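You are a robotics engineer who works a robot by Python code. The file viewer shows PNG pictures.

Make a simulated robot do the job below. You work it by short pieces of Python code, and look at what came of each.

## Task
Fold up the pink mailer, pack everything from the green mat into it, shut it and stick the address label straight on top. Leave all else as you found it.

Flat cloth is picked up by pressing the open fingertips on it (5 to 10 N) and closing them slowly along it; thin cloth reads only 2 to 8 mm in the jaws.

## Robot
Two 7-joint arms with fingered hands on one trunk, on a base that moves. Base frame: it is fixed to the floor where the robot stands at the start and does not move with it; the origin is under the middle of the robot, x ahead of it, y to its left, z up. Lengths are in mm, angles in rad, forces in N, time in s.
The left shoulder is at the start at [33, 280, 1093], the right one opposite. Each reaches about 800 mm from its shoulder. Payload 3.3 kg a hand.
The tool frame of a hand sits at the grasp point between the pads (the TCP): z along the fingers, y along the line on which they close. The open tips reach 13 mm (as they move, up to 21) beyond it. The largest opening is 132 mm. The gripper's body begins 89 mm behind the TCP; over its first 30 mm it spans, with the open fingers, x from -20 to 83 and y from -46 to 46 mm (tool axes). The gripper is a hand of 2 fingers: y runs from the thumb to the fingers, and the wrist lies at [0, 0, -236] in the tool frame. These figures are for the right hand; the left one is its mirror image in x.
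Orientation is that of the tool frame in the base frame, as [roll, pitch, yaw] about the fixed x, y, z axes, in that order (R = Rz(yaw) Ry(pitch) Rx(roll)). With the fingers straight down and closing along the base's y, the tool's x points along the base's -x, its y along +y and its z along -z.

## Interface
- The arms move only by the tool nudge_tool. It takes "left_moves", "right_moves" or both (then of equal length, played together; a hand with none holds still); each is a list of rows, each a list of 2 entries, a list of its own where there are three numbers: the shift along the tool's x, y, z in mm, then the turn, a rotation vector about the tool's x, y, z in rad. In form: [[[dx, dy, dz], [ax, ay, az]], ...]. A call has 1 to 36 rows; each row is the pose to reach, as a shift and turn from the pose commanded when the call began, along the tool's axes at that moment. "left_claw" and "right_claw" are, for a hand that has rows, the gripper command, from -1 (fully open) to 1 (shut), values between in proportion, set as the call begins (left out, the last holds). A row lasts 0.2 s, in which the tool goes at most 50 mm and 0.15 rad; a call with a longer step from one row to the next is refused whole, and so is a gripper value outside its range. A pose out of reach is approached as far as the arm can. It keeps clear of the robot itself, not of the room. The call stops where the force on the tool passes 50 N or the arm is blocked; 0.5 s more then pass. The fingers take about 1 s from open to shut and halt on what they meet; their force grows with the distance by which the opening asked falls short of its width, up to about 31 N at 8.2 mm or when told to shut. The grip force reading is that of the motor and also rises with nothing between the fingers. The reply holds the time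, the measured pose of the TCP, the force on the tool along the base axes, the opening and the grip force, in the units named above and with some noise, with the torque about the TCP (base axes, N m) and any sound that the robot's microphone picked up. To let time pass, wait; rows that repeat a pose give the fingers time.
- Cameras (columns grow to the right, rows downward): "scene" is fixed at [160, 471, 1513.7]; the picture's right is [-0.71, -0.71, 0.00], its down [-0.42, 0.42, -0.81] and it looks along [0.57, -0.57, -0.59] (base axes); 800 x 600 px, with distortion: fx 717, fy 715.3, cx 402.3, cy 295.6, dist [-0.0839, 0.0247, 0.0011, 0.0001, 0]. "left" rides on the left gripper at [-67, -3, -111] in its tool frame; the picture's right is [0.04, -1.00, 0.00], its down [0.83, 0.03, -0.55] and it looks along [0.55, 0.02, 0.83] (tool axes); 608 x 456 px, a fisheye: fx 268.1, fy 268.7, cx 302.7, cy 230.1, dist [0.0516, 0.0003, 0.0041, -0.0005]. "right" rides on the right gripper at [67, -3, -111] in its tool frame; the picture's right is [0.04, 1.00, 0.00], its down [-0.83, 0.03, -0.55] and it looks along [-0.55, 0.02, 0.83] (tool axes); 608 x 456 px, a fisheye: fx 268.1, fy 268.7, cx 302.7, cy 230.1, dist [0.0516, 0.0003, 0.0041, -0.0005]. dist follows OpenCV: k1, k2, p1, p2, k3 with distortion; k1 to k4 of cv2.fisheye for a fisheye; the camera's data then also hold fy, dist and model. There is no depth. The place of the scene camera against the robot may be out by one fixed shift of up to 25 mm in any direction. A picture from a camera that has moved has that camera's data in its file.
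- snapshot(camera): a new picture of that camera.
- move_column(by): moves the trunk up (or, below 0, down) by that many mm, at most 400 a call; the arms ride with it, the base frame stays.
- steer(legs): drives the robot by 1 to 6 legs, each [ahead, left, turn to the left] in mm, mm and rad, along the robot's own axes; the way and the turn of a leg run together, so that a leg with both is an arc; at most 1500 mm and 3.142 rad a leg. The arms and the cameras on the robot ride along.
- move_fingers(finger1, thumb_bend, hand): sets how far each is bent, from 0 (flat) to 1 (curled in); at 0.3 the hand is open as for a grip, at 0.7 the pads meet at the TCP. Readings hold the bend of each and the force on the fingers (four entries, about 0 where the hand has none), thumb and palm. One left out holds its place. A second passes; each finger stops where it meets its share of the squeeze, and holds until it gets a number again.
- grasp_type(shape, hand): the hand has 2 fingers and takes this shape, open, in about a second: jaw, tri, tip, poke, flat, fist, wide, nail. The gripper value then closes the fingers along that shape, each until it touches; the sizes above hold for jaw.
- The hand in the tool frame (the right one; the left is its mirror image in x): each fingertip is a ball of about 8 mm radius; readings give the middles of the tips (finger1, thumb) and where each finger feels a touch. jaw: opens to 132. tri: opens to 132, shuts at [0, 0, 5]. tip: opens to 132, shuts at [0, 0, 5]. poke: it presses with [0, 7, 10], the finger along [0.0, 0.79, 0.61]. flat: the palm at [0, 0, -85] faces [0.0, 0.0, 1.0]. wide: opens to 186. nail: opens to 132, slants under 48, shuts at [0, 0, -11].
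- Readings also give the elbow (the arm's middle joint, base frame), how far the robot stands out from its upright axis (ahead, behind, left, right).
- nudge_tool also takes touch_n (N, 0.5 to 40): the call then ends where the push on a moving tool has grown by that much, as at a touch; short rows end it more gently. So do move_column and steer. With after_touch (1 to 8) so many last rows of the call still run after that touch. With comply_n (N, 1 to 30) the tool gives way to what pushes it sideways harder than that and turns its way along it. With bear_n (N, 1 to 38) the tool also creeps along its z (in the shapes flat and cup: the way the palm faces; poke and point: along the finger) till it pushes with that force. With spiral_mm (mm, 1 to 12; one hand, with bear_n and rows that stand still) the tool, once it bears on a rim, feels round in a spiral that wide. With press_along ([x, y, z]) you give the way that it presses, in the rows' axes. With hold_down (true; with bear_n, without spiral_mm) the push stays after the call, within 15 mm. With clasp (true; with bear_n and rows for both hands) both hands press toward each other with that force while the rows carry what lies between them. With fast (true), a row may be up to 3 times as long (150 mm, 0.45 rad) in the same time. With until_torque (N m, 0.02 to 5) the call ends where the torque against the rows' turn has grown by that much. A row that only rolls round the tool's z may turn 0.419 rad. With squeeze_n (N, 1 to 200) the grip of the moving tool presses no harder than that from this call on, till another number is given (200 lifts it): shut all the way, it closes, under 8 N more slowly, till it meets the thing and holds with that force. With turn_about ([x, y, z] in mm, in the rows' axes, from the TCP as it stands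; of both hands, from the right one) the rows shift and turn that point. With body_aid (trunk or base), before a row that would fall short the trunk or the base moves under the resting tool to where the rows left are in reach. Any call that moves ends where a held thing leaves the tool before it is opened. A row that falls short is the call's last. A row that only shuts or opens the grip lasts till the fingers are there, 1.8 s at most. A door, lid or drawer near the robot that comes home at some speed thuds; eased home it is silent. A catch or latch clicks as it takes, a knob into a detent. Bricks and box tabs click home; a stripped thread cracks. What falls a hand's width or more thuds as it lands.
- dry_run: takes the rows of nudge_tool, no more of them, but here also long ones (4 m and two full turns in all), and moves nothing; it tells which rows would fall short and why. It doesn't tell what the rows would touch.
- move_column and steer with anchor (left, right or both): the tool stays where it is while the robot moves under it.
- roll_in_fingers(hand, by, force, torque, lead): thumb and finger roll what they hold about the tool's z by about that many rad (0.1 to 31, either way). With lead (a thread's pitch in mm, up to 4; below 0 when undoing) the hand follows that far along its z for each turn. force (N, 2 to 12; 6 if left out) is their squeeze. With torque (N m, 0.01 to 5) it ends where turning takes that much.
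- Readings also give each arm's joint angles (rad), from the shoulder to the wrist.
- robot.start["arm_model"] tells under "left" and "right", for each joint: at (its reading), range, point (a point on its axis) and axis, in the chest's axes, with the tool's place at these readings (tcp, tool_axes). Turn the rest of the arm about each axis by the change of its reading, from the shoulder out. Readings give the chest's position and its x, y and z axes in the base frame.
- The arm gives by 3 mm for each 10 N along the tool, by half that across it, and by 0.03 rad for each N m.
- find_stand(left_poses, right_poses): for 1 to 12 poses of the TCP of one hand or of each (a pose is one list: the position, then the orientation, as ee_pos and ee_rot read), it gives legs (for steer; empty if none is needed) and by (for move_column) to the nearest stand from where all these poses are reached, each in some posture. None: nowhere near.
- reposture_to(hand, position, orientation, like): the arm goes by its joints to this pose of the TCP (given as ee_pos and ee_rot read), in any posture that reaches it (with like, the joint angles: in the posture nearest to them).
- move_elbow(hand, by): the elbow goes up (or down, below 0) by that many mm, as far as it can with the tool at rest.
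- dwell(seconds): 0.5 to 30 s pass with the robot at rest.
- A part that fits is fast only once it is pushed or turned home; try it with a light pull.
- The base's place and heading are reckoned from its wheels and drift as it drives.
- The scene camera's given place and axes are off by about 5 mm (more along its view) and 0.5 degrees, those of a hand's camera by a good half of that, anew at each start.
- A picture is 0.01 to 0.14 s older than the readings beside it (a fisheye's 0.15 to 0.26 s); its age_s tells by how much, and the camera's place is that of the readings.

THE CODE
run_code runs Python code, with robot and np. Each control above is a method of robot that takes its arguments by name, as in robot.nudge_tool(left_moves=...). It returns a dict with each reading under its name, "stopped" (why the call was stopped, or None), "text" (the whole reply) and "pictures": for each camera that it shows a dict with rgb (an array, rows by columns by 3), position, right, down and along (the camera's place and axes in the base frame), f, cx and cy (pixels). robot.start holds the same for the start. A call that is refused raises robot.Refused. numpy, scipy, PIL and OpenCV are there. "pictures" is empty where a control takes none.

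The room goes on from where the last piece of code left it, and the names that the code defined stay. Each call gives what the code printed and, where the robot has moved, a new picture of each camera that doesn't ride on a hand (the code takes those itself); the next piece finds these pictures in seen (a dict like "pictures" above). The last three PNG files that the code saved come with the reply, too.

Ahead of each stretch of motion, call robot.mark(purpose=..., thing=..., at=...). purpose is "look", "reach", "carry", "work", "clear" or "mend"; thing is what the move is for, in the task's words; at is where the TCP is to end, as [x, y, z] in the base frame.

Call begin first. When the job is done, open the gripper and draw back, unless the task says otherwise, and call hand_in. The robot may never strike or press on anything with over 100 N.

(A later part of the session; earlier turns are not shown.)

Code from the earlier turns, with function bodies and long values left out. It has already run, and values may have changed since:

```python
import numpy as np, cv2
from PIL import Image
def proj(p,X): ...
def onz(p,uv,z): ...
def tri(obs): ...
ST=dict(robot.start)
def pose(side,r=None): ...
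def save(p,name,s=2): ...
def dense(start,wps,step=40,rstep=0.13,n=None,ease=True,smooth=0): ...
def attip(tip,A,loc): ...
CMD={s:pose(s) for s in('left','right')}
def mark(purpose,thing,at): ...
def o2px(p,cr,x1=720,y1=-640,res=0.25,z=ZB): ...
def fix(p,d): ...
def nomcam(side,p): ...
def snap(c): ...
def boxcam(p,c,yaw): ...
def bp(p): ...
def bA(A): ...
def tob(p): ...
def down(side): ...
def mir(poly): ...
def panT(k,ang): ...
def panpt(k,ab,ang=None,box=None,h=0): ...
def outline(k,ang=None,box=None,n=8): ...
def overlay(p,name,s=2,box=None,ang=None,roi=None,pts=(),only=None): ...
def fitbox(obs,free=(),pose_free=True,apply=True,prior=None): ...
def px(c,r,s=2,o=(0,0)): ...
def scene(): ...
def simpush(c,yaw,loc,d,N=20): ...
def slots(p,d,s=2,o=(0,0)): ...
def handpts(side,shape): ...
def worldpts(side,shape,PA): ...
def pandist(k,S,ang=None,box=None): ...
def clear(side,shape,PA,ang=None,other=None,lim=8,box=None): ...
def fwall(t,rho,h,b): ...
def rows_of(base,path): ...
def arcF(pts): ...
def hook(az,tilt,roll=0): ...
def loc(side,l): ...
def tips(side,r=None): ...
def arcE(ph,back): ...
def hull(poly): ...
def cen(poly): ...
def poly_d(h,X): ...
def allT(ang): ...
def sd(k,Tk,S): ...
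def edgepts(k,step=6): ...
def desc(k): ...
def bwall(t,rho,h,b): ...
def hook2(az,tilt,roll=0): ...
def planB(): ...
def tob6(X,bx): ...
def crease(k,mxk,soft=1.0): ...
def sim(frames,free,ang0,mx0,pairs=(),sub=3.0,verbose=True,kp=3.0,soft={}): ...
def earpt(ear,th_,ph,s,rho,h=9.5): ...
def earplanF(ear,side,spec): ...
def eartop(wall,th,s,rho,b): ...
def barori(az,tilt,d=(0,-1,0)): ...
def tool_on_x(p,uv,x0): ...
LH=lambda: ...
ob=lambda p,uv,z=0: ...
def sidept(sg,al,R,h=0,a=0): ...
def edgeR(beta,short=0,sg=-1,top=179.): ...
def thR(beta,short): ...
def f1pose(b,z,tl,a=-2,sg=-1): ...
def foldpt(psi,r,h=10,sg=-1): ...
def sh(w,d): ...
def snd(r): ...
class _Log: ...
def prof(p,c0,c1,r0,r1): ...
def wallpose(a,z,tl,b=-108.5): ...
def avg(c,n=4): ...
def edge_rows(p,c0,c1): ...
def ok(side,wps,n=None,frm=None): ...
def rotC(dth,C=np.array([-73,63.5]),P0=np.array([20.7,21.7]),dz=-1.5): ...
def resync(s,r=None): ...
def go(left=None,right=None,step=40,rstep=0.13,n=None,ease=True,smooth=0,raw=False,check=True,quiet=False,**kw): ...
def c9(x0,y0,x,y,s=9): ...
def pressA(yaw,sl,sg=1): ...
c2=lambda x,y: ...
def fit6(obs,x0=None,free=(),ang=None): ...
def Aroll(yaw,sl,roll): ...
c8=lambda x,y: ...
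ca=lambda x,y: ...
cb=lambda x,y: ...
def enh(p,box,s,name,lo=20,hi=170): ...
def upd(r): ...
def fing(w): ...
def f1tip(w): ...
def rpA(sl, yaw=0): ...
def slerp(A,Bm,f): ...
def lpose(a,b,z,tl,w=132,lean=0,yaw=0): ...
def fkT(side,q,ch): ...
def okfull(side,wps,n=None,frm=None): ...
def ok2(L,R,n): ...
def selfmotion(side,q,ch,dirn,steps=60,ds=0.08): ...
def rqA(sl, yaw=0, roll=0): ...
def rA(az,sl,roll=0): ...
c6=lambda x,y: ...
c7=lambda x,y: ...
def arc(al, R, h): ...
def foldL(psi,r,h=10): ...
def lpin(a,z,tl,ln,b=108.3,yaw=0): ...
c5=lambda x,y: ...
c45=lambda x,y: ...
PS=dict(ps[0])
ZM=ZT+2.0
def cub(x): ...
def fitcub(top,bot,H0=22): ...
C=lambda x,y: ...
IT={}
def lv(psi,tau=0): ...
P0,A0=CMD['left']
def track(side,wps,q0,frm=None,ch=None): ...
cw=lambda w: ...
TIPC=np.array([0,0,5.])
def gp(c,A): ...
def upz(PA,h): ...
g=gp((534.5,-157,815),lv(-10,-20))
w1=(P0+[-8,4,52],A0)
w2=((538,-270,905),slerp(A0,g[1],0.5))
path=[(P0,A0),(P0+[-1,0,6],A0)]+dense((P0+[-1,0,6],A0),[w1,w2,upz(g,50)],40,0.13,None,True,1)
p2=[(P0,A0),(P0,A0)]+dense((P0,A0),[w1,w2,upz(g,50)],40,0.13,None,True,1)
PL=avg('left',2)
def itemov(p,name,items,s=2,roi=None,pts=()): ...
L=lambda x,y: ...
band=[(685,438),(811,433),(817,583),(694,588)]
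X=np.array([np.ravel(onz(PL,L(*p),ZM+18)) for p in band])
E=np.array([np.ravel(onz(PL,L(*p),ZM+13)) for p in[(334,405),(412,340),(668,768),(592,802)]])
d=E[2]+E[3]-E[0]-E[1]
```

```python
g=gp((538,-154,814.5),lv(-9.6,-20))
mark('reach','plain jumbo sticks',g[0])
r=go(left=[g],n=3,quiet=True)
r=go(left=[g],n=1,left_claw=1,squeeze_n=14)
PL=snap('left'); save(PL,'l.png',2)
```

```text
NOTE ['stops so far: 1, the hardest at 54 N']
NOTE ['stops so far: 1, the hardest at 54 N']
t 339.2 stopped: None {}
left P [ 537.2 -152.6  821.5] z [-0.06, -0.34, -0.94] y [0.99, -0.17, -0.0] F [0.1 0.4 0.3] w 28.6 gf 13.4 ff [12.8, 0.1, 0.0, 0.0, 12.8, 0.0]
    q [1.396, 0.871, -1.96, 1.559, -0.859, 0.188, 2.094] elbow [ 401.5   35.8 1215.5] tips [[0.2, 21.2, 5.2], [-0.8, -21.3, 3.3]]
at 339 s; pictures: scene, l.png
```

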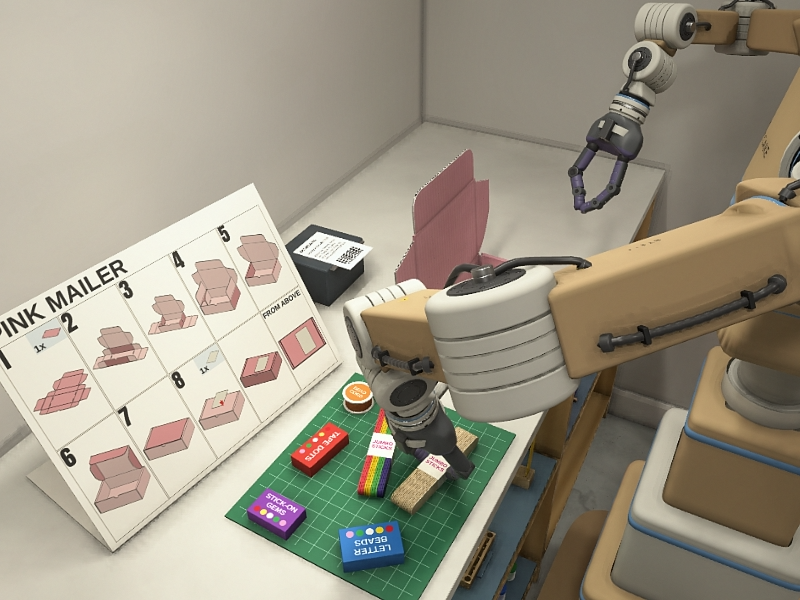

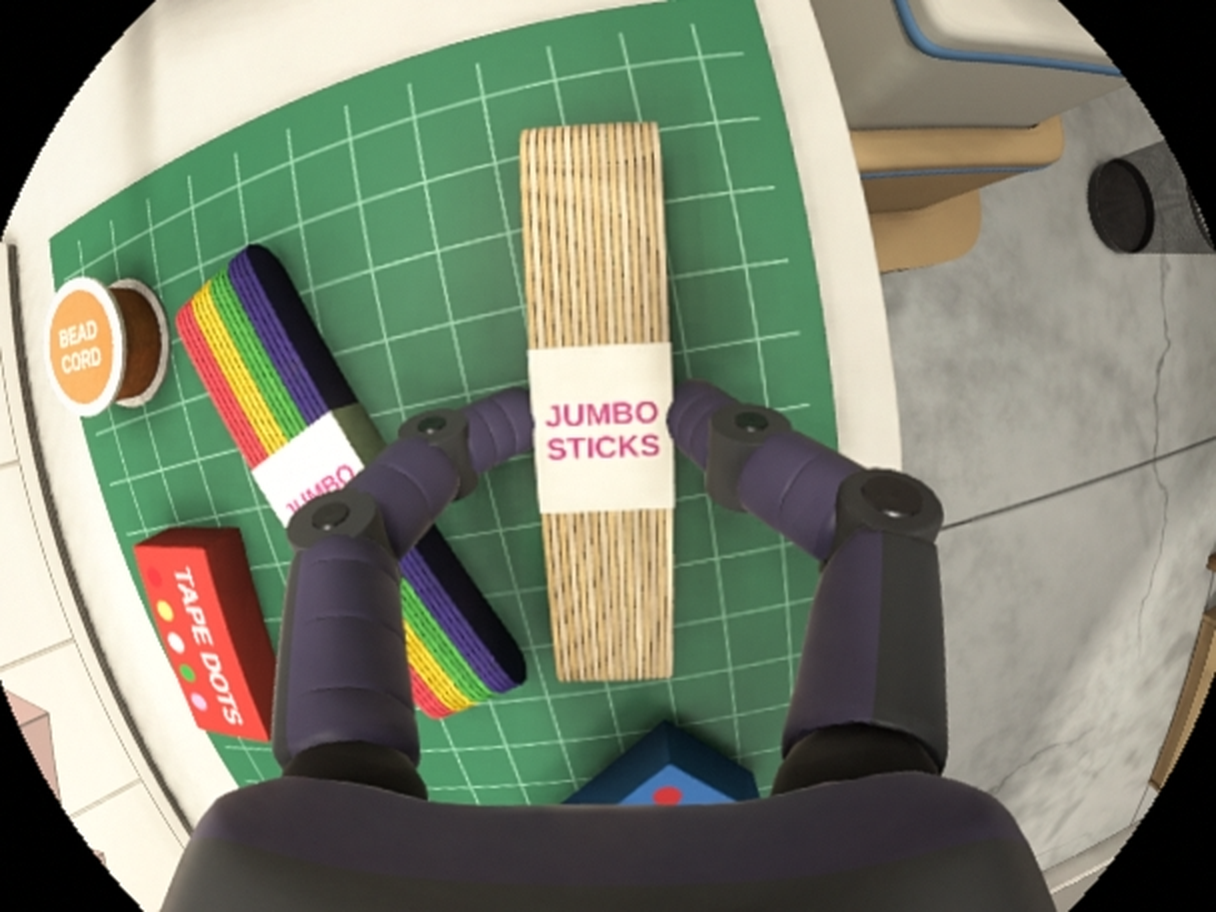

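```python
pl=gp(bp((7,0,12)),lv(0,-20))
mark('carry','plain jumbo sticks',pl[0])
wps=[upz(g,35),gp((552,-225,897),lv(-6,-20)),gp((585,-380,902),lv(-1,-20)),upz(pl,83)]
r=go(left=wps,smooth=1)
PL=avg('left',2); overlay(PL,'l.png',2.5,only=['base','front','back','topL','topR','inL','inR','lid'])
```

```text
NOTE ['stops so far: 1, the hardest at 54 N']
t 342.3 stopped: None {}
left P [ 590.1 -454.1  902.9] z [-0.0, -0.34, -0.94] y [1.0, -0.0, -0.0] F [ 0.1 -0.3 -0.6] w 28.4 gf 14.5 ff [12.6, 0.0, 0.0, 0.0, 12.7, 0.0]
    q [1.492, 0.072, -1.749, 1.274, -1.038, 0.087, 2.793] elbow [ 485.4 -176.2 1236. ] tips [[0.2, 21.2, 5.2], [-0.8, -21.3, 3.3]]
at 342 s; pictures: scene, l.png
```

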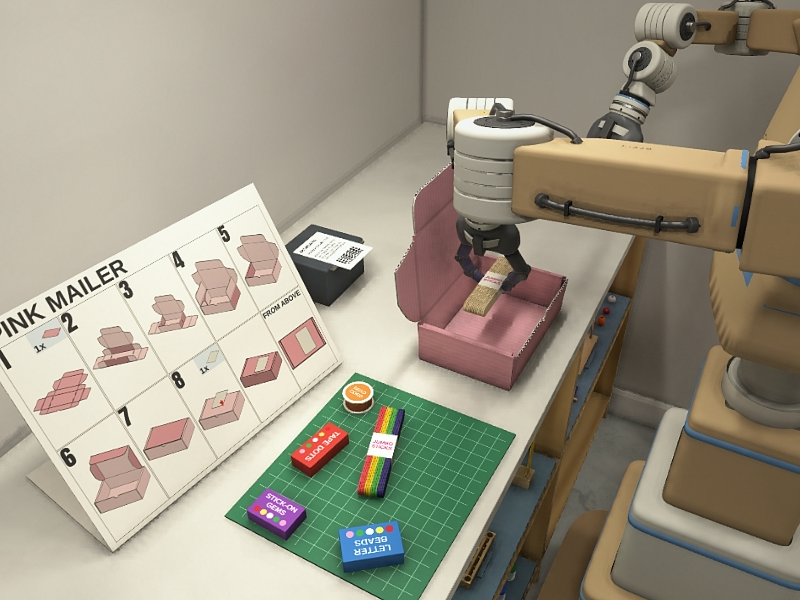

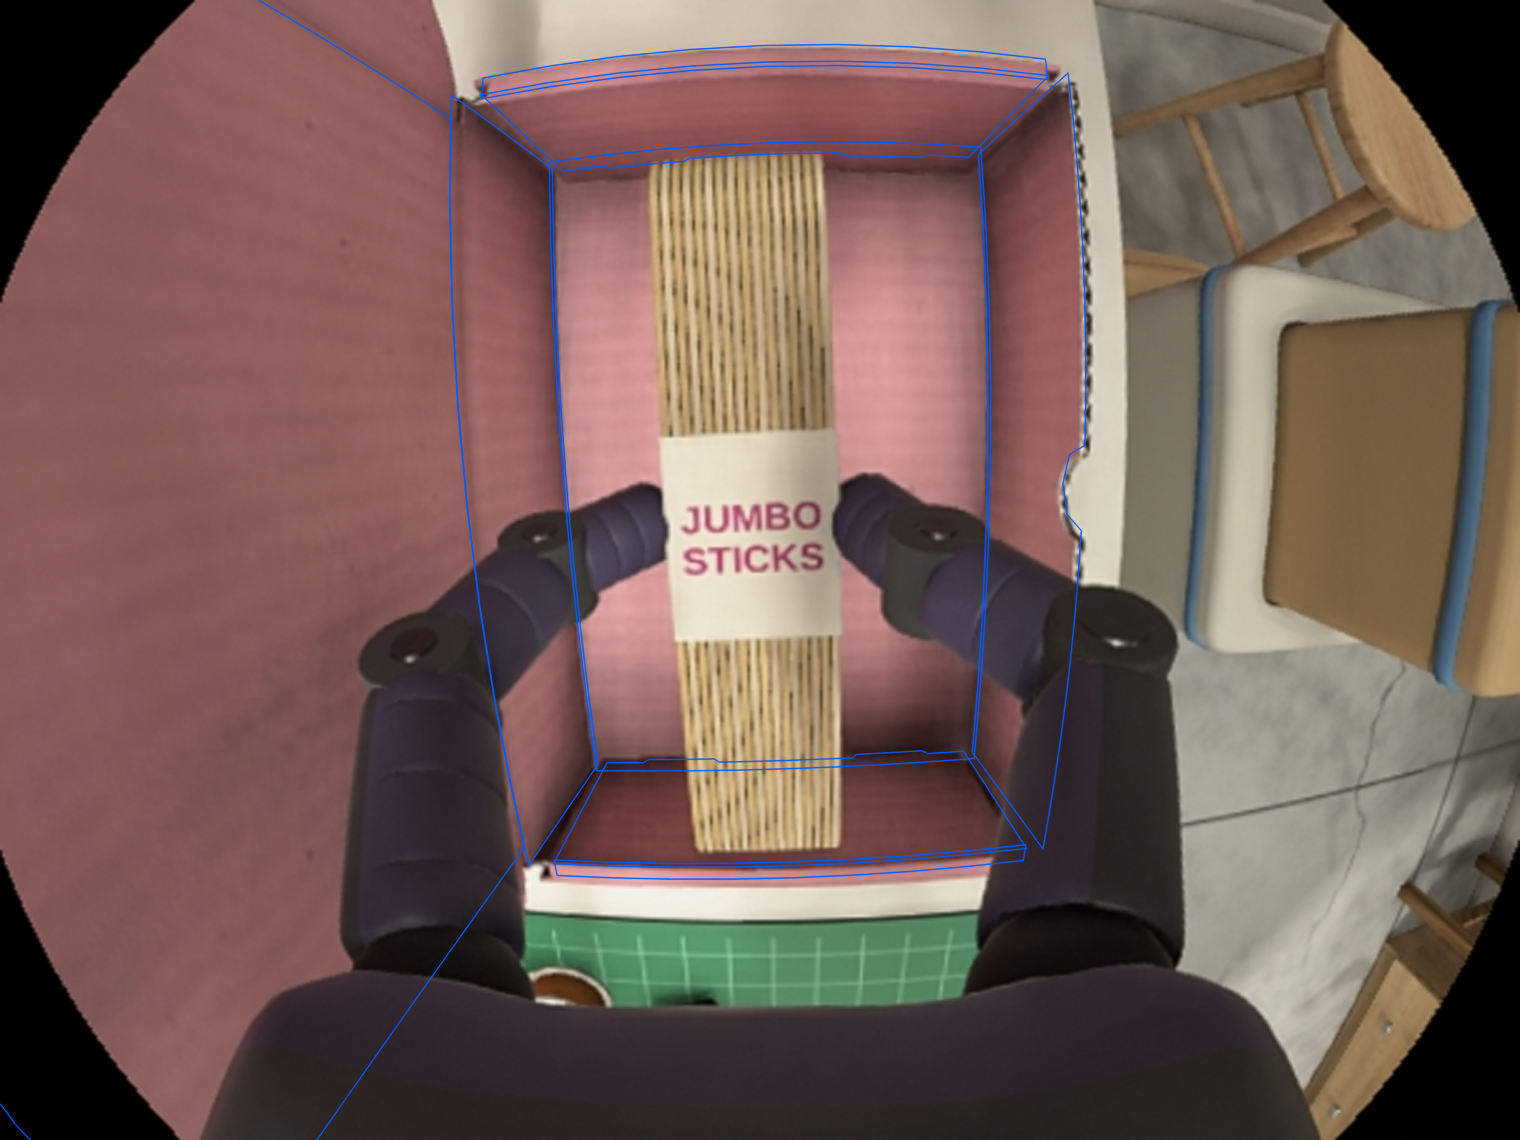

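```python
pl=gp(bp((6,2,12)),lv(0,-20)); print(pl[0])
r=go(left=[upz(pl,8)],n=4,quiet=True)
r=go(left=[upz(pl,-3)],n=2,touch_n=2.5)
PL=avg('left',2); overlay(PL,'l.png',2,only=['base','front','back','topL','topR','inL','inR','lid'])
```

```text
[ 589.5 -452.8  819.5]
NOTE ['stops so far: 1, the hardest at 54 N']
NOTE ['stops so far: 1, the hardest at 54 N', "stopped in row 2 (left hand): the force on the tool changed by as much as was asked; the commanded pose now lies on the row's line, as far along as the tool got"]
t 344.7 stopped: stopped in row 2 (left hand): the force on the tool changed by as much as was asked; the commanded pose now lies on the row's line, as far along as the tool got {}
left P [ 588.  -454.1  820.6] z [-0.0, -0.34, -0.94] y [1.0, -0.0, -0.0] F [-0.   0.3 -0.1] w 28.7 gf 14.0 ff [13.1, 0.0, 0.1, 0.0, 13.1, 0.1]
    q [1.335, 0.01, -1.861, 1.087, -0.885, 0.072, 2.67] elbow [ 478.1 -196.  1187.2] tips [[0.2, 21.2, 5.2], [-0.8, -21.3, 3.3]]
at 345 s; pictures: scene, l.png
```

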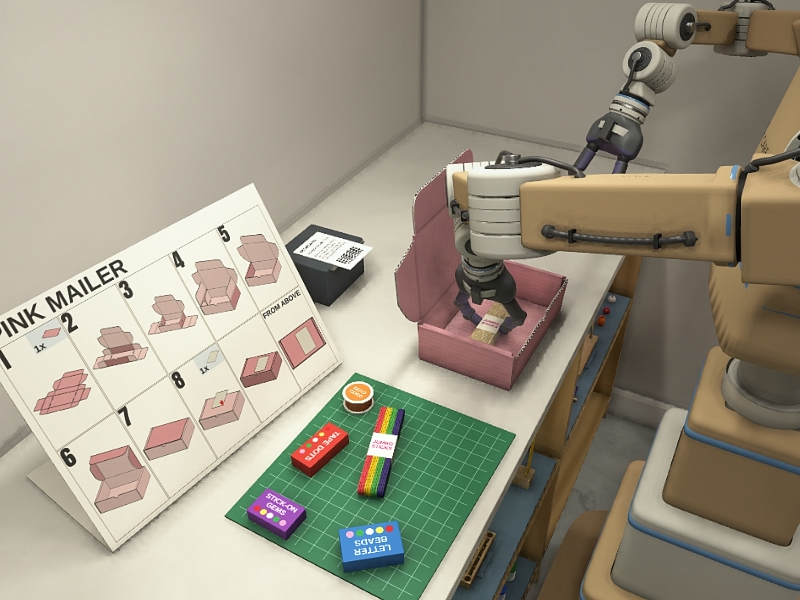

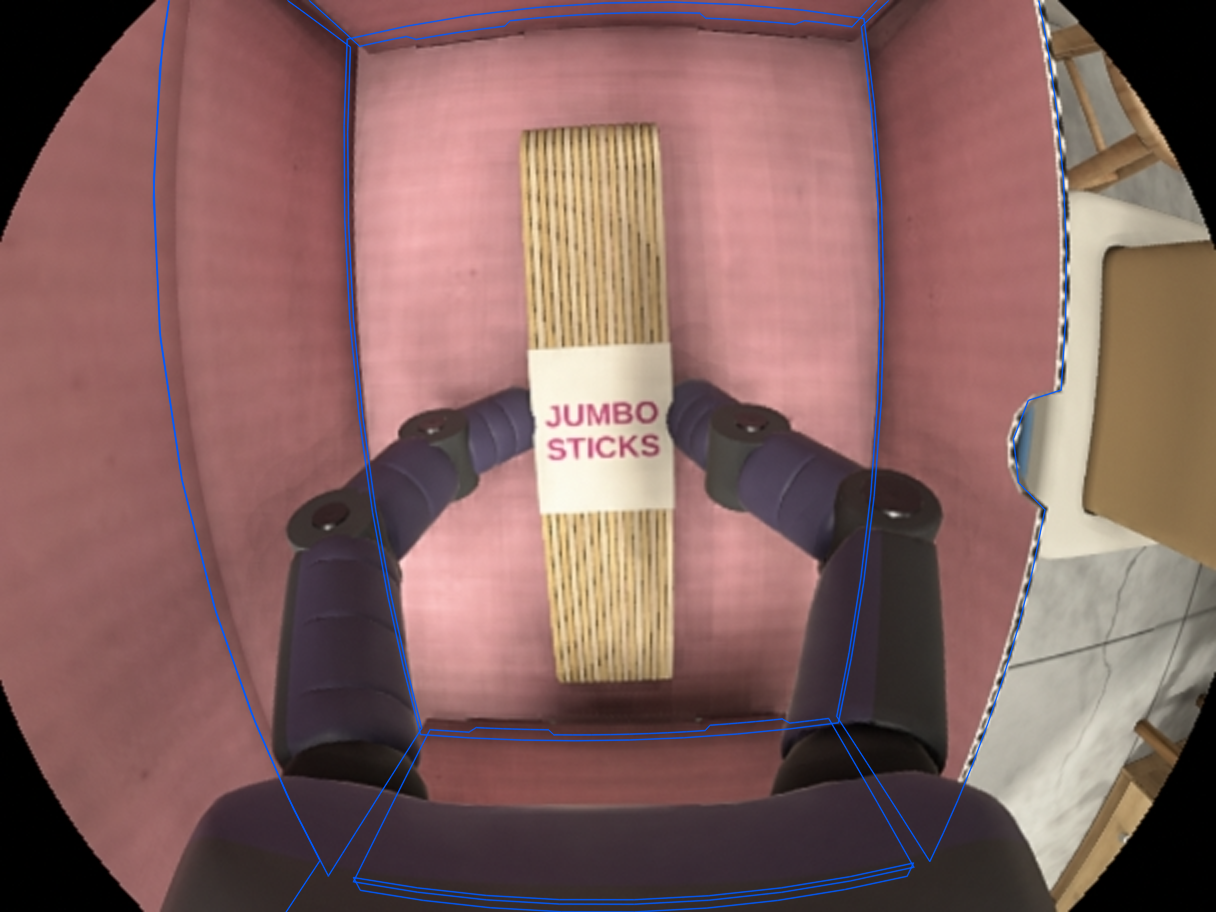

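```python
def leave(wps,w,hold=2,**kw):
    st=CMD['left']; return go(left=[st]*hold+dense(st,wps,40,0.13,None,True,1),raw=True,left_claw=cw(w),squeeze_n=200,**kw)
g=gp((615.5,-149.3,813.5),lv(17.2,-20))
st=CMD['left']
mark('reach','rainbow jumbo sticks',g[0])
wps=[upz(st,55),gp((583,-400,897),lv(1,-20)),gp((585,-290,895),lv(7,-20)),upz(g,45)]
for p in dense(st,wps,40,0.13,None,True,1): print(np.round(p[0]),clear('left',fing(50),p,lim=12))
r=leave(wps,50)
PL=avg('left',2); IT['rain'][:3]=(615.5,-149.3,107.2)
itemov(PL,'l.png',[IT[k] for k in('rain','dots','gems','beads','spool')],2.5)
```

```text
[ 588. -454.  844.] {}
[ 587. -445.  871.] {}
[ 585. -419.  890.] {}
[ 584. -383.  899.] {}
[ 584. -346.  901.] {}
[ 585. -309.  899.] {}
[ 589. -272.  894.] {}
[ 596. -237.  886.] {}
[ 604. -201.  877.] {}
[ 610. -170.  869.] {}
[ 615. -148.  863.] {}
NOTE ['stops so far: 1, the hardest at 54 N']
t 349.4 stopped: None {}
left P [ 618.3 -144.7  863.1] z [0.1, -0.33, -0.94] y [0.96, 0.29, 0.0] F [-0.1 -0.4 -0.3] w 50.6 gf 0.1 ff [0.1, 0.0, 0.0, 0.0, 0.0, 0.0]
    q [1.457, 0.85, -1.831, 1.454, -0.925, 0.168, 2.503] elbow [ 410.8   30.5 1229. ] tips [[0.5, 33.1, 5.1], [0.6, -34.1, 3.7]]
at 349 s; pictures: scene, l.png
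```

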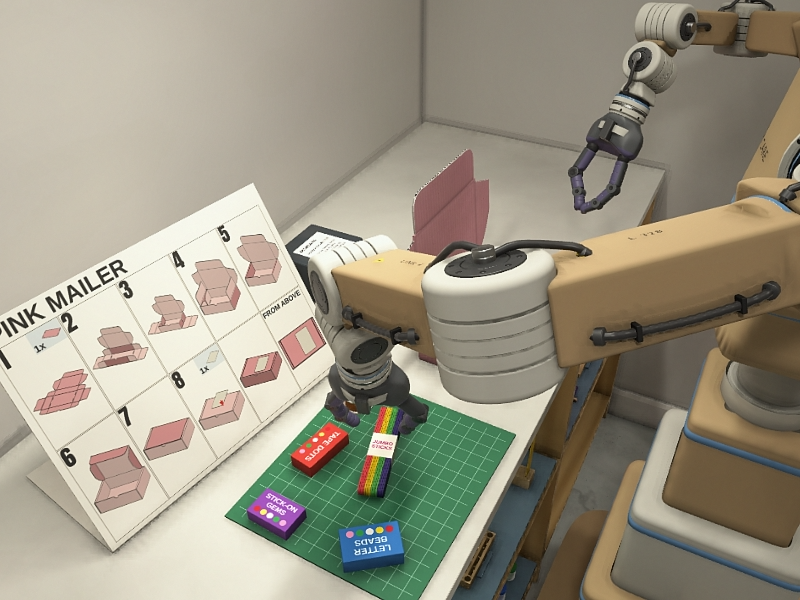

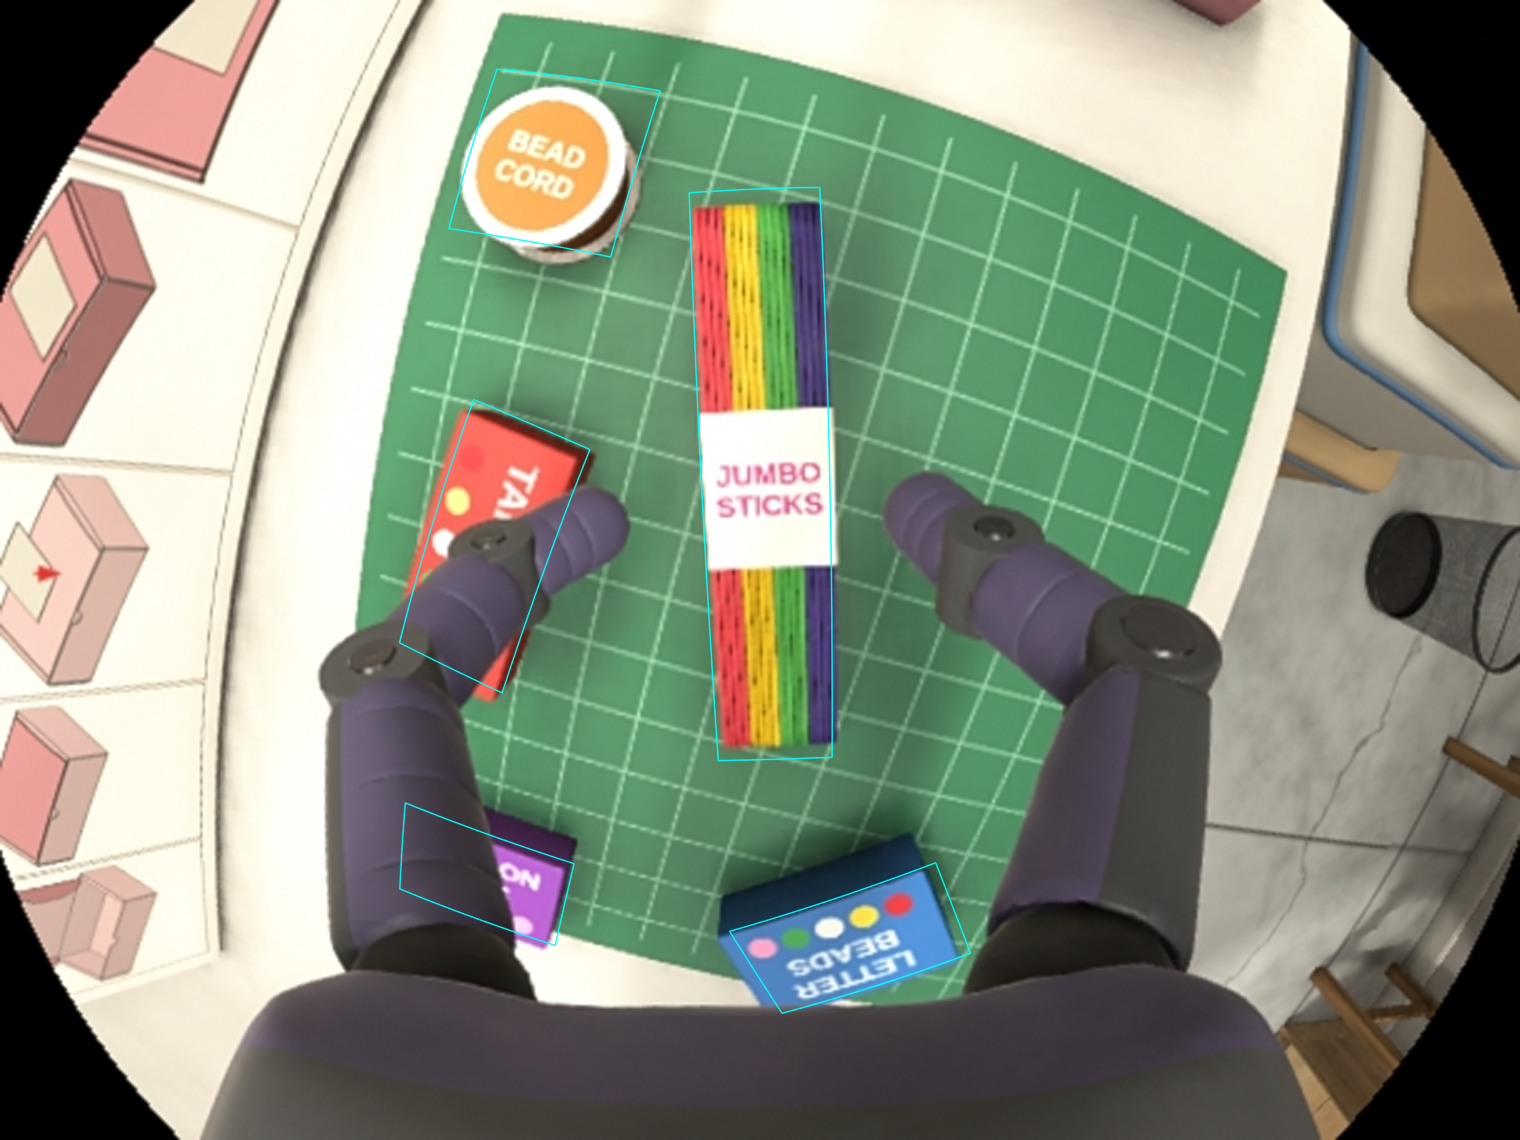

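```python
resync('left')
g=gp((615,-149.3,815),lv(17.2,-20))
r=go(left=[g],n=3,quiet=True)
r=go(left=[g],n=1,left_claw=1,squeeze_n=14)
Pg=pose('left')[0]
assert 24<r['left_grip_width']<36
pl=gp(bp((6,2,12+18)),lv(0,-20))
mark('carry','rainbow jumbo sticks',pl[0])
wps=[upz(g,35),gp((595,-225,897),lv(9,-20)),gp((584,-370,902),lv(1,-20)),upz(pl,66)]
r=go(left=wps,smooth=1)
PL=avg('left',2); overlay(PL,'l.png',2,only=['base','topL','topR'])
```

```text
NOTE ['stops so far: 1, the hardest at 54 N']
NOTE ['stops so far: 1, the hardest at 54 N']
t 351.8 stopped: None {}
left P [ 613.1 -148.1  820.4] z [0.1, -0.33, -0.94] y [0.96, 0.29, 0.0] F [-0.3  0.3 -0.7] w 28.8 gf 13.6 ff [12.4, 0.0, 0.0, 0.1, 12.5, 0.0]
    q [1.344, 0.81, -1.836, 1.374, -0.836, 0.143, 2.456] elbow [ 410.2   22.4 1202.5] tips [[0.4, 22.0, 4.5], [0.0, -21.0, 4.6]]
NOTE ['stops so far: 1, the hardest at 54 N']
t 354.9 stopped: None {}
left P [ 586.6 -457.7  906.3] z [-0.0, -0.34, -0.94] y [1.0, -0.0, -0.0] F [ 0.6  0.6 -0.5] w 28.7 gf 13.9 ff [12.3, 0.1, 0.0, 0.1, 12.3, 0.0]
    q [1.51, 0.066, -1.744, 1.292, -1.051, 0.093, 2.82] elbow [ 487.4 -177.8 1234.8] tips [[0.4, 22.0, 4.5], [0.0, -21.0, 4.6]]
at 355 s; pictures: scene, l.png
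```

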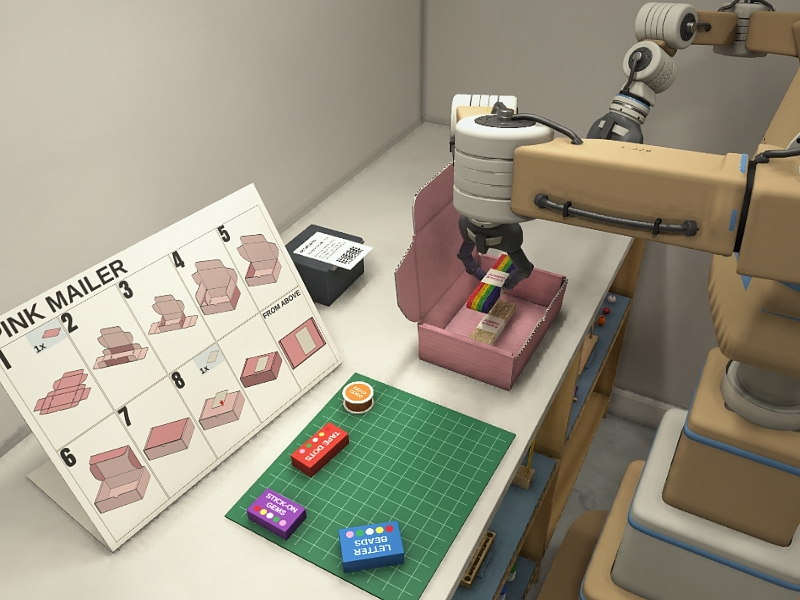

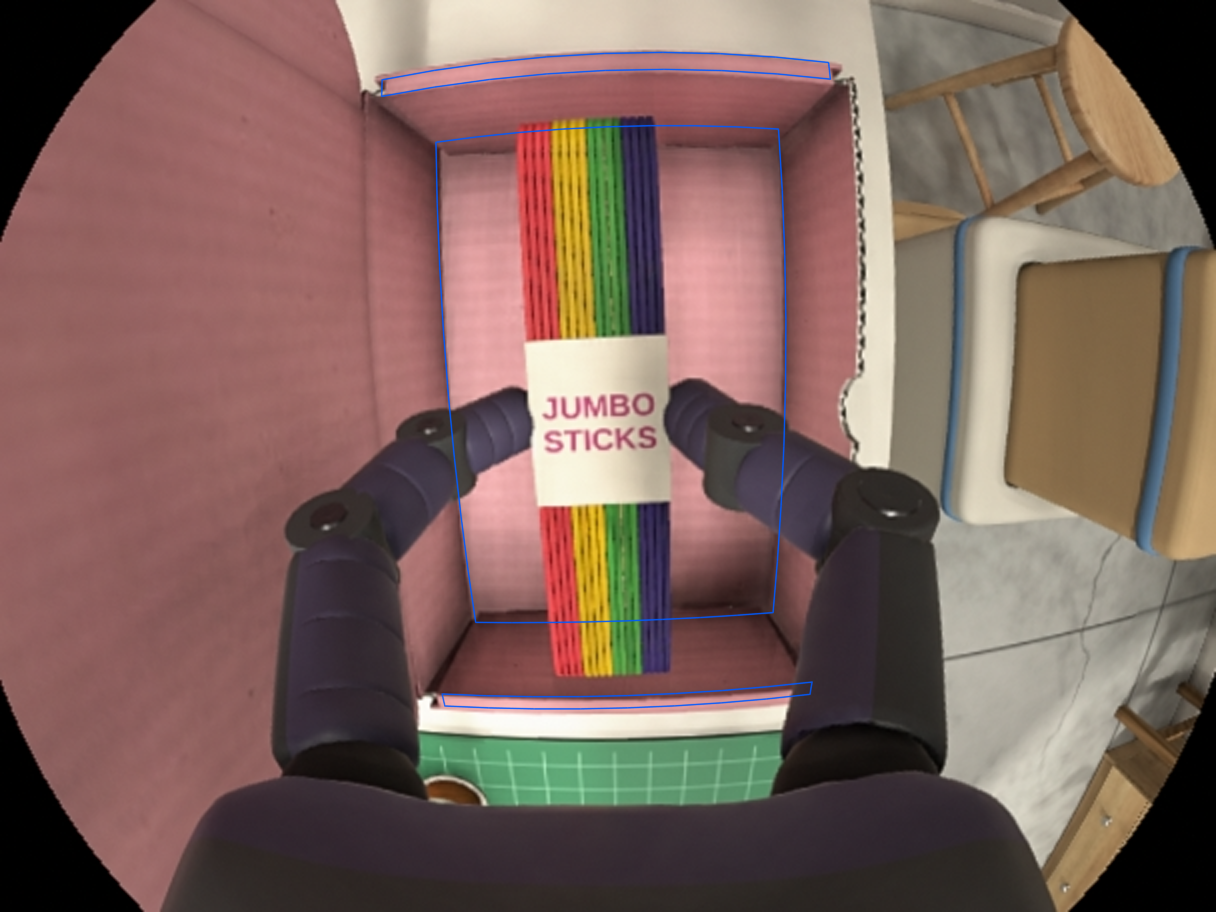

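```python
resync('left')
pl=(np.array([588.8,-452,838.]),lv(0,-20))
r=go(left=[upz(pl,7)],n=3,quiet=True)
r=go(left=[upz(pl,-5)],n=2,touch_n=2.5)
PL=avg('left',2); overlay(PL,'l.png',2,only=['base','topL','topR'])
```

```text
NOTE ['stops so far: 1, the hardest at 54 N']
NOTE ['stops so far: 1, the hardest at 54 N', "stopped in row 2 (left hand): the force on the tool changed by as much as was asked; the commanded pose now lies on the row's line, as far along as the tool got"]
t 357.0 stopped: stopped in row 2 (left hand): the force on the tool changed by as much as was asked; the commanded pose now lies on the row's line, as far along as the tool got {}
left P [ 589.7 -449.2  837.3] z [0.01, -0.34, -0.94] y [1.0, -0.0, 0.01] F [-0.2  0.5  0.8] w 28.6 gf 13.6 ff [14.0, 0.0, 0.1, 0.0, 14.0, 0.1]
    q [1.374, 0.045, -1.838, 1.161, -0.915, 0.058, 2.702] elbow [ 482.3 -184.6 1198.4] tips [[0.4, 22.0, 4.5], [0.0, -21.0, 4.6]]
at 357 s; pictures: scene, l.png
```

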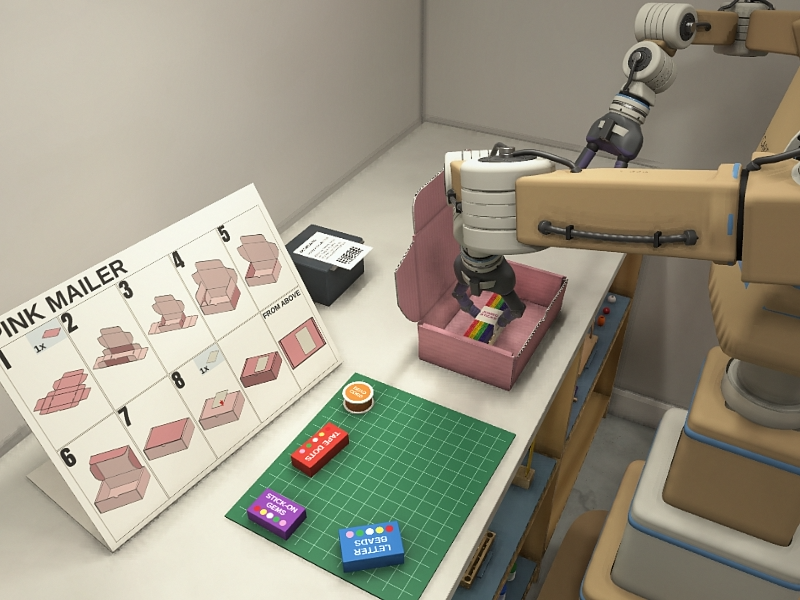

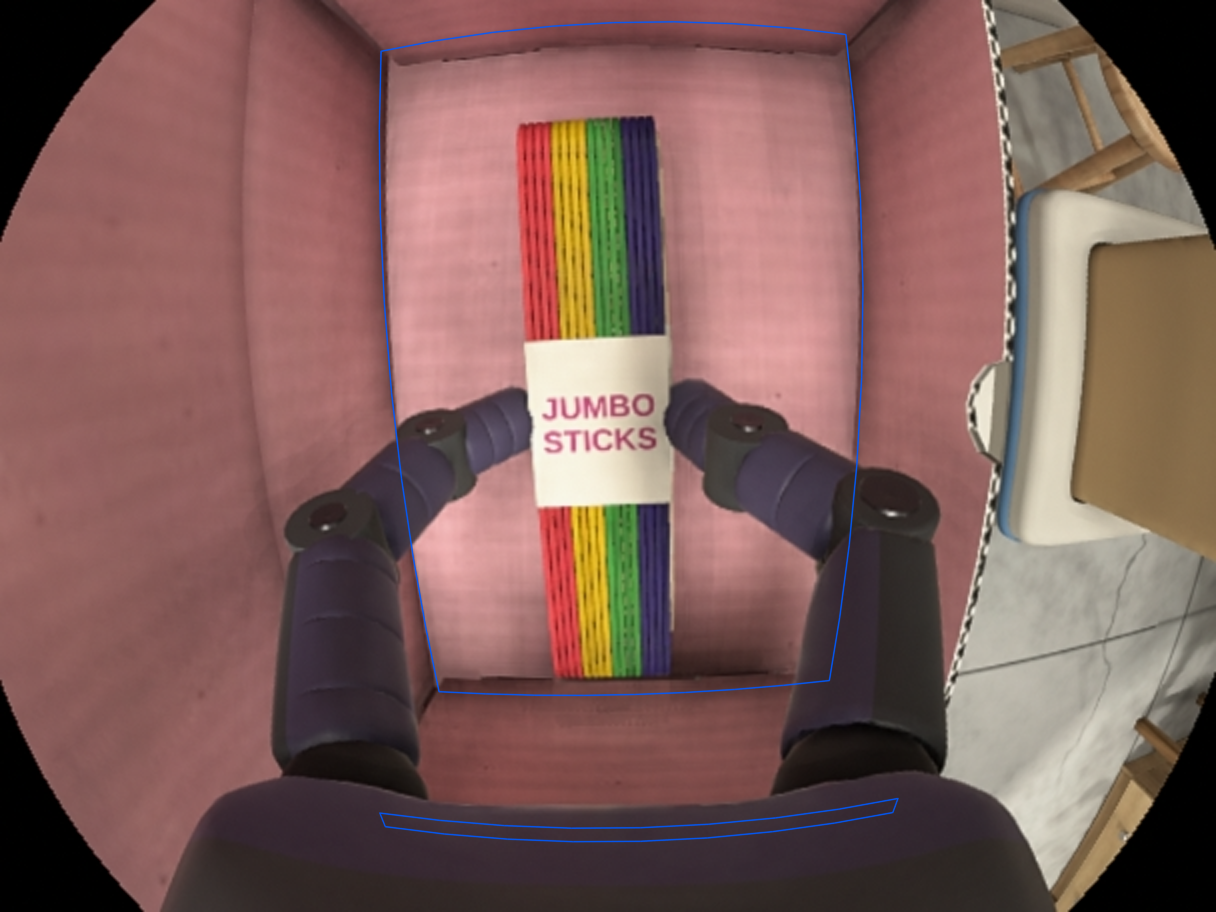

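```python
st=CMD['left']; q=np.array(ST['left_joint angles'])
for tau in(15,22):
  g=gp((686.5,-112,815),lv(-99.3,tau))
  wps=[upz(st,45),gp((578,-400,900),lv(-15,-14)),gp((582,-290,900),lv(-45,-4)),upz(g,45)]
  for b in(22,32):
    pl=gp(bp((47,b,12)),lv(-90,tau))
    w2=[g,upz(g,35),gp((630,-215,895),lv(-95,tau)),gp((605,-330,900),lv(-90,tau)),upz(pl,80),pl]
    print(tau,b,okfull('left',wps+w2)); print(clear('left',fing(88),pl,lim=12))
track('left',wps+w2,q)
for p in [st]+dense(st,wps,40,0.13,None,True,1): print(np.round(p[0]),clear('left',fing(92),p,lim=12))
```

```text
15 22 every row is in reach
{'th-base': 4.7, 'th-table': 6.6, 'f1-base': 4.6, 'f1-table': 6.5}
15 32 every row is in reach
{'th-base': 4.7, 'th-topL': 9.5, 'th-inL': 8.4, 'th-table': 6.6, 'f1-base': 4.6, 'f1-table': 6.5}
22 22 every row is in reach
{'th-base': 4.7, 'th-table': 6.6, 'f1-base': 4.6, 'f1-table': 6.5}
22 32 every row is in reach
{'th-base': 4.7, 'th-topL': 9.7, 'th-inL': 8.4, 'th-table': 6.6, 'f1-base': 4.6, 'f1-table': 6.5}
[ 590. -449.  882.] err 0.0 q [ 1.5  0.1 -1.8  1.2 -1.   0.1  2.8] marg 0.24 elb [ 488. -177. 1222.]
[ 578. -399.  905.] err 0.0 q [ 1.6  0.1 -1.9  1.3 -1.1  0.2  2.6] marg 0.37 elb [ 491. -162. 1254.]
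[ 582. -290.  905.] err 0.0 q [ 1.7  0.2 -2.   1.5 -1.1  0.2  2. ] marg 0.35 elb [ 487. -122. 1287.]
[ 685. -112.  865.] err 0.0 q [ 1.7  0.6 -2.4  1.5 -0.5 -0.1  0.7] marg 0.15 elb [ 445.  -10. 1279.]
[ 685. -112.  820.] err 0.0 q [ 1.6  0.6 -2.4  1.4 -0.4 -0.1  0.7] marg 0.14 elb [ 451.  -21. 1246.]
[ 685. -112.  855.] err 0.0 q [ 1.7  0.6 -2.4  1.5 -0.5 -0.1  0.7] marg 0.15 elb [ 446.  -12. 1272.]
[ 628. -215.  900.] err 0.0 q [ 1.8  0.5 -2.3  1.9 -0.8 -0.3  1.2] marg 0.27 elb [ 465.  -53. 1307.]
[ 603. -330.  905.] err 0.0 q [ 1.8  0.1 -2.1  1.8 -1.  -0.3  1.7] marg 0.41 elb [ 488. -165. 1302.]
[ 629. -424.  899.] err 0.0 q [ 1.7 -0.2 -2.1  1.3 -1.  -0.1  1.6] marg 0.19 elb [ 477. -254. 1281.]
[ 629. -424.  819.] err 0.0 q [ 1.5 -0.3 -2.3  1.1 -0.9 -0.2  1.5] marg 0.13 elb [ 469. -269. 1220.]
[ 590. -449.  837.] {'f1-back': 8.5, 'f1-lid': 10.1}
[ 589. -447.  859.] {'f1-back': 11.5, 'f1-lid': 11.5}
[ 587. -438.  881.] {}
[ 583. -419.  896.] {}
[ 580. -395.  903.] {}
[ 579. -371.  905.] {}
[ 580. -346.  905.] {}
[ 581. -321.  905.] {}
[ 584. -297.  904.] {}
[ 592. -274.  901.] {}
[ 604. -252.  896.] {}
[ 616. -230.  892.] {}
[ 629. -209.  887.] {}
[ 641. -187.  882.] {}
[ 654. -166.  877.] {}
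[ 666. -144.  872.] {}
[ 677. -125.  868.] {}
[ 685. -112.  865.] {}
at 357 s; pictures: scene
```

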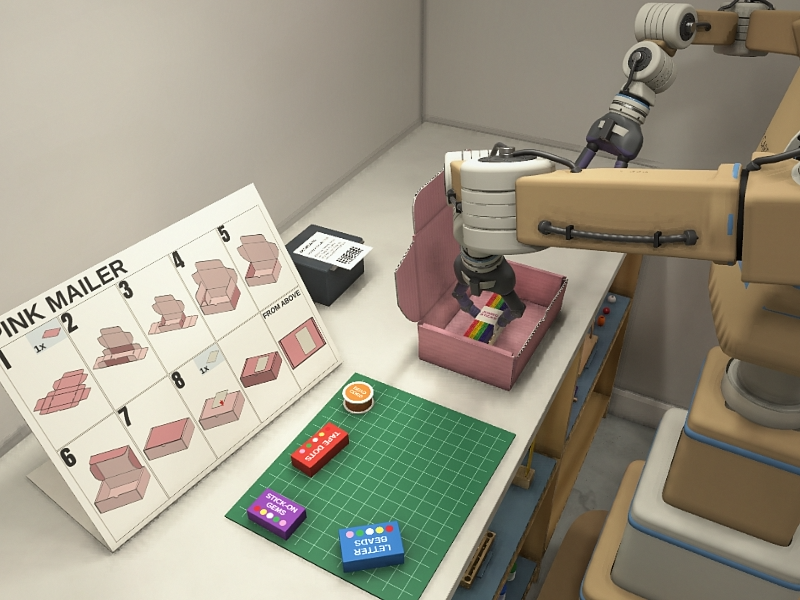

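```python
g=gp((686.5,-112,815),lv(-99.3,18))
wps=[upz(st,45),gp((578,-400,900),lv(-15,-14)),gp((582,-290,900),lv(-45,-4)),upz(g,45)]
mark('reach','tape dots',g[0])
r=leave(wps,94)
PL=avg('left',2); IT['dots'][:2]=(686.5,-112)
itemov(PL,'l.png',[IT[k] for k in('dots','gems','beads','spool')],2.5)
```

```text
NOTE ['stops so far: 1, the hardest at 54 N']
t 363.2 stopped: None {}
left P [ 681.6 -110.4  863.9] z [0.3, -0.05, -0.95] y [-0.16, -0.99, 0.0] F [-0.5 -0.7  0.5] w 91.8 gf 0.1 ff [0.0, 0.0, 0.0, 0.0, 0.1, 0.0]
    q [1.613, 0.691, -2.126, 1.417, -0.784, -0.075, 0.602] elbow [ 438.4   -4.  1255.7] tips [[0.2, 54.9, 5.9], [-0.4, -55.3, 3.6]]
at 363 s; pictures: scene, l.png
```

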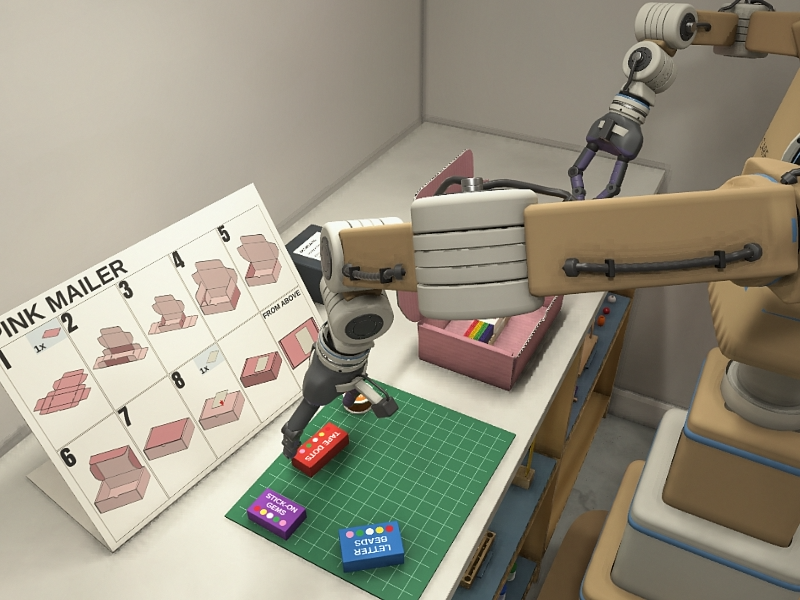

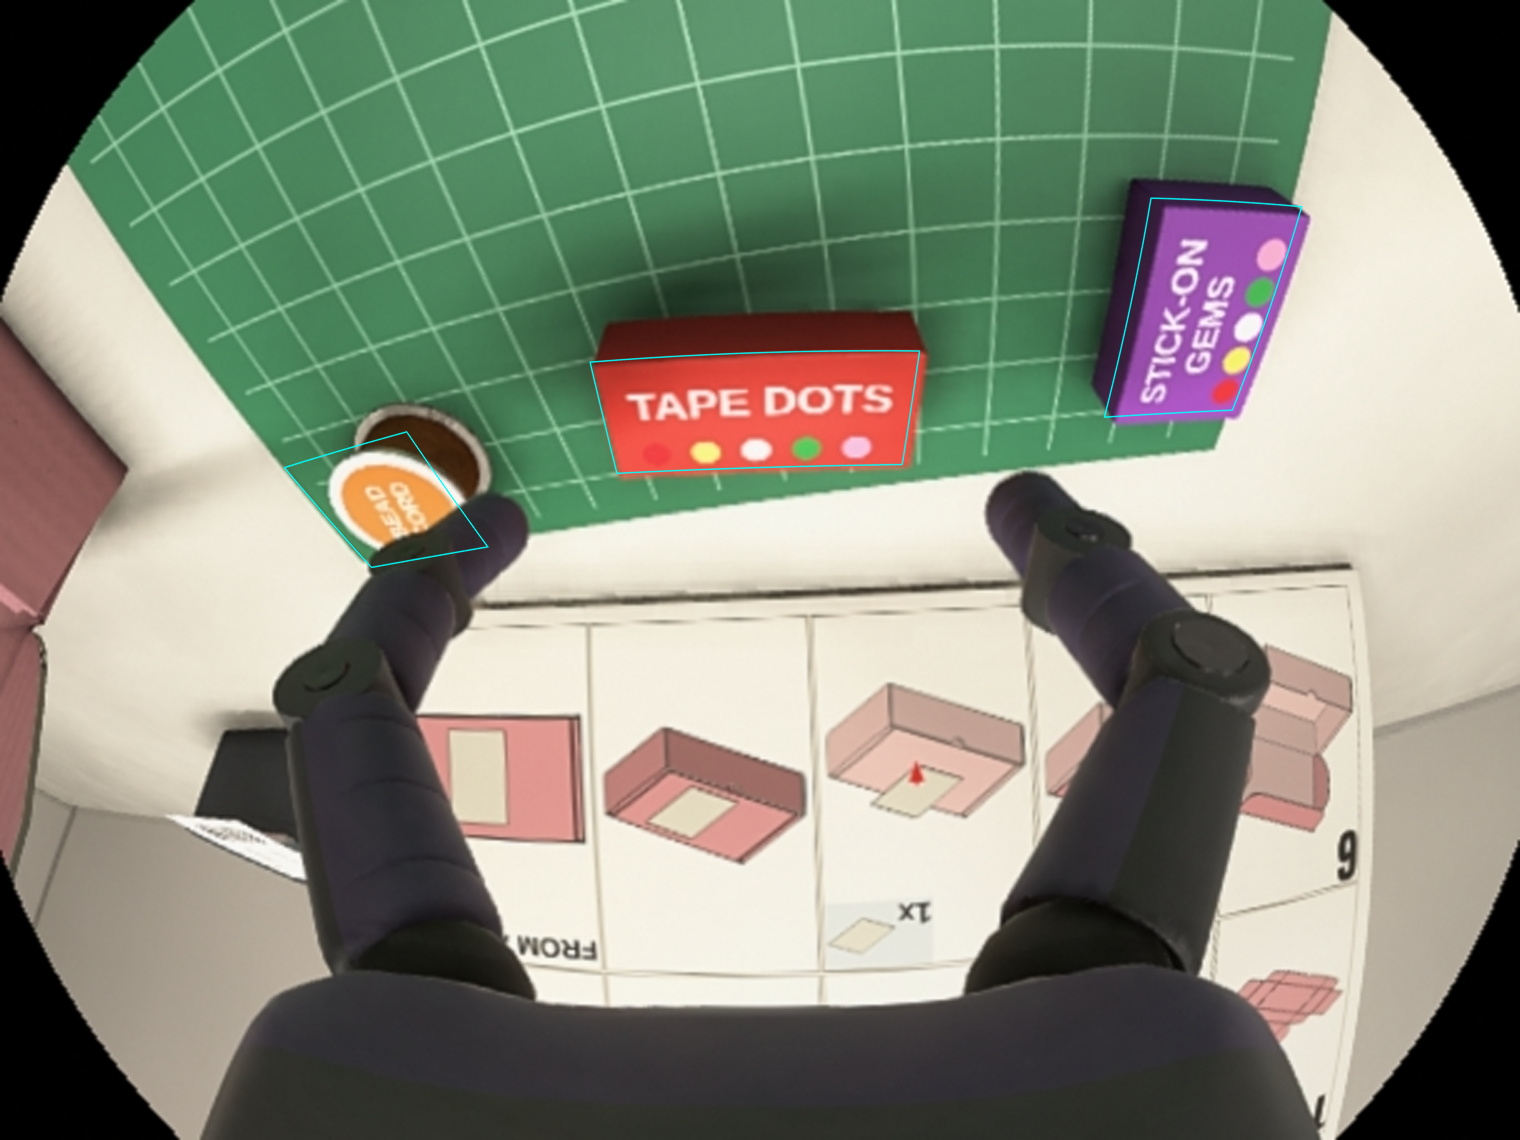

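```python
PLd=PL
resync('left')
g=gp((687,-111,815),lv(-99.3,18))
r=go(left=[g],n=3,quiet=True)
r=go(left=[g],n=1,left_claw=1,squeeze_n=12)
Pg=pose('left')[0]
assert 64<r['left_grip_width']<80
pl=gp(bp((47,24,12)),lv(-90,18))
mark('carry','tape dots',pl[0])
wps=[upz(g,35),gp((635,-205,893),lv(-95,18)),gp((610,-320,900),lv(-90,18)),gp(bp((42,30,94)),lv(-90,18)),upz(pl,52)]
for p in dense(g,wps,40,0.13,None,True,1): print(np.round(p[0]),clear('left',fing(75),p,lim=15))
r=go(left=wps,smooth=1)
PL=avg('left',2); overlay(PL,'l.png',2.5,only=['base','topL','topR','back'])
```

```text
NOTE ['stops so far: 1, the hardest at 54 N']
NOTE ['stops so far: 1, the hardest at 54 N']
t 366.5 stopped: None {}
left P [ 687.4 -111.5  821.1] z [0.3, -0.05, -0.95] y [-0.16, -0.99, -0.0] F [ 0.2 -0.2 -0.9] w 68.7 gf 11.6 ff [10.7, 0.1, 0.1, 0.0, 10.6, 0.1]
    q [1.496, 0.632, -2.131, 1.279, -0.695, -0.072, 0.553] elbow [ 446.8  -15.1 1222.1] tips [[-0.2, 40.2, 4.9], [0.2, -44.7, 4.3]]
[ 683. -115.  840.] {}
[ 674. -131.  860.] {}
[ 660. -158.  876.] {}
[ 644. -188.  889.] {}
[ 631. -221.  897.] {}
[ 622. -257.  901.] {}
[ 615. -293.  903.] {}
[ 612. -329.  904.] {}
[ 615. -366.  903.] {}
[ 620. -400.  899.] {}
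[ 625. -423.  888.] {}
[ 629. -432.  872.] {}
NOTE ['stops so far: 1, the hardest at 54 N']
t 370.0 stopped: None {}
left P [ 629.2 -435.4  869.5] z [0.31, 0.01, -0.95] y [0.0, -1.0, -0.0] F [-0.2  0.4 -0.6] w 68.6 gf 12.3 ff [11.4, 0.0, 0.0, 0.0, 11.3, 0.0]
    q [1.517, -0.213, -1.969, 1.124, -1.134, -0.209, 1.377] elbow [ 474.8 -258.1 1237.1] tips [[-0.2, 40.2, 4.9], [0.2, -44.7, 4.3]]
at 370 s; pictures: scene, l.png
```

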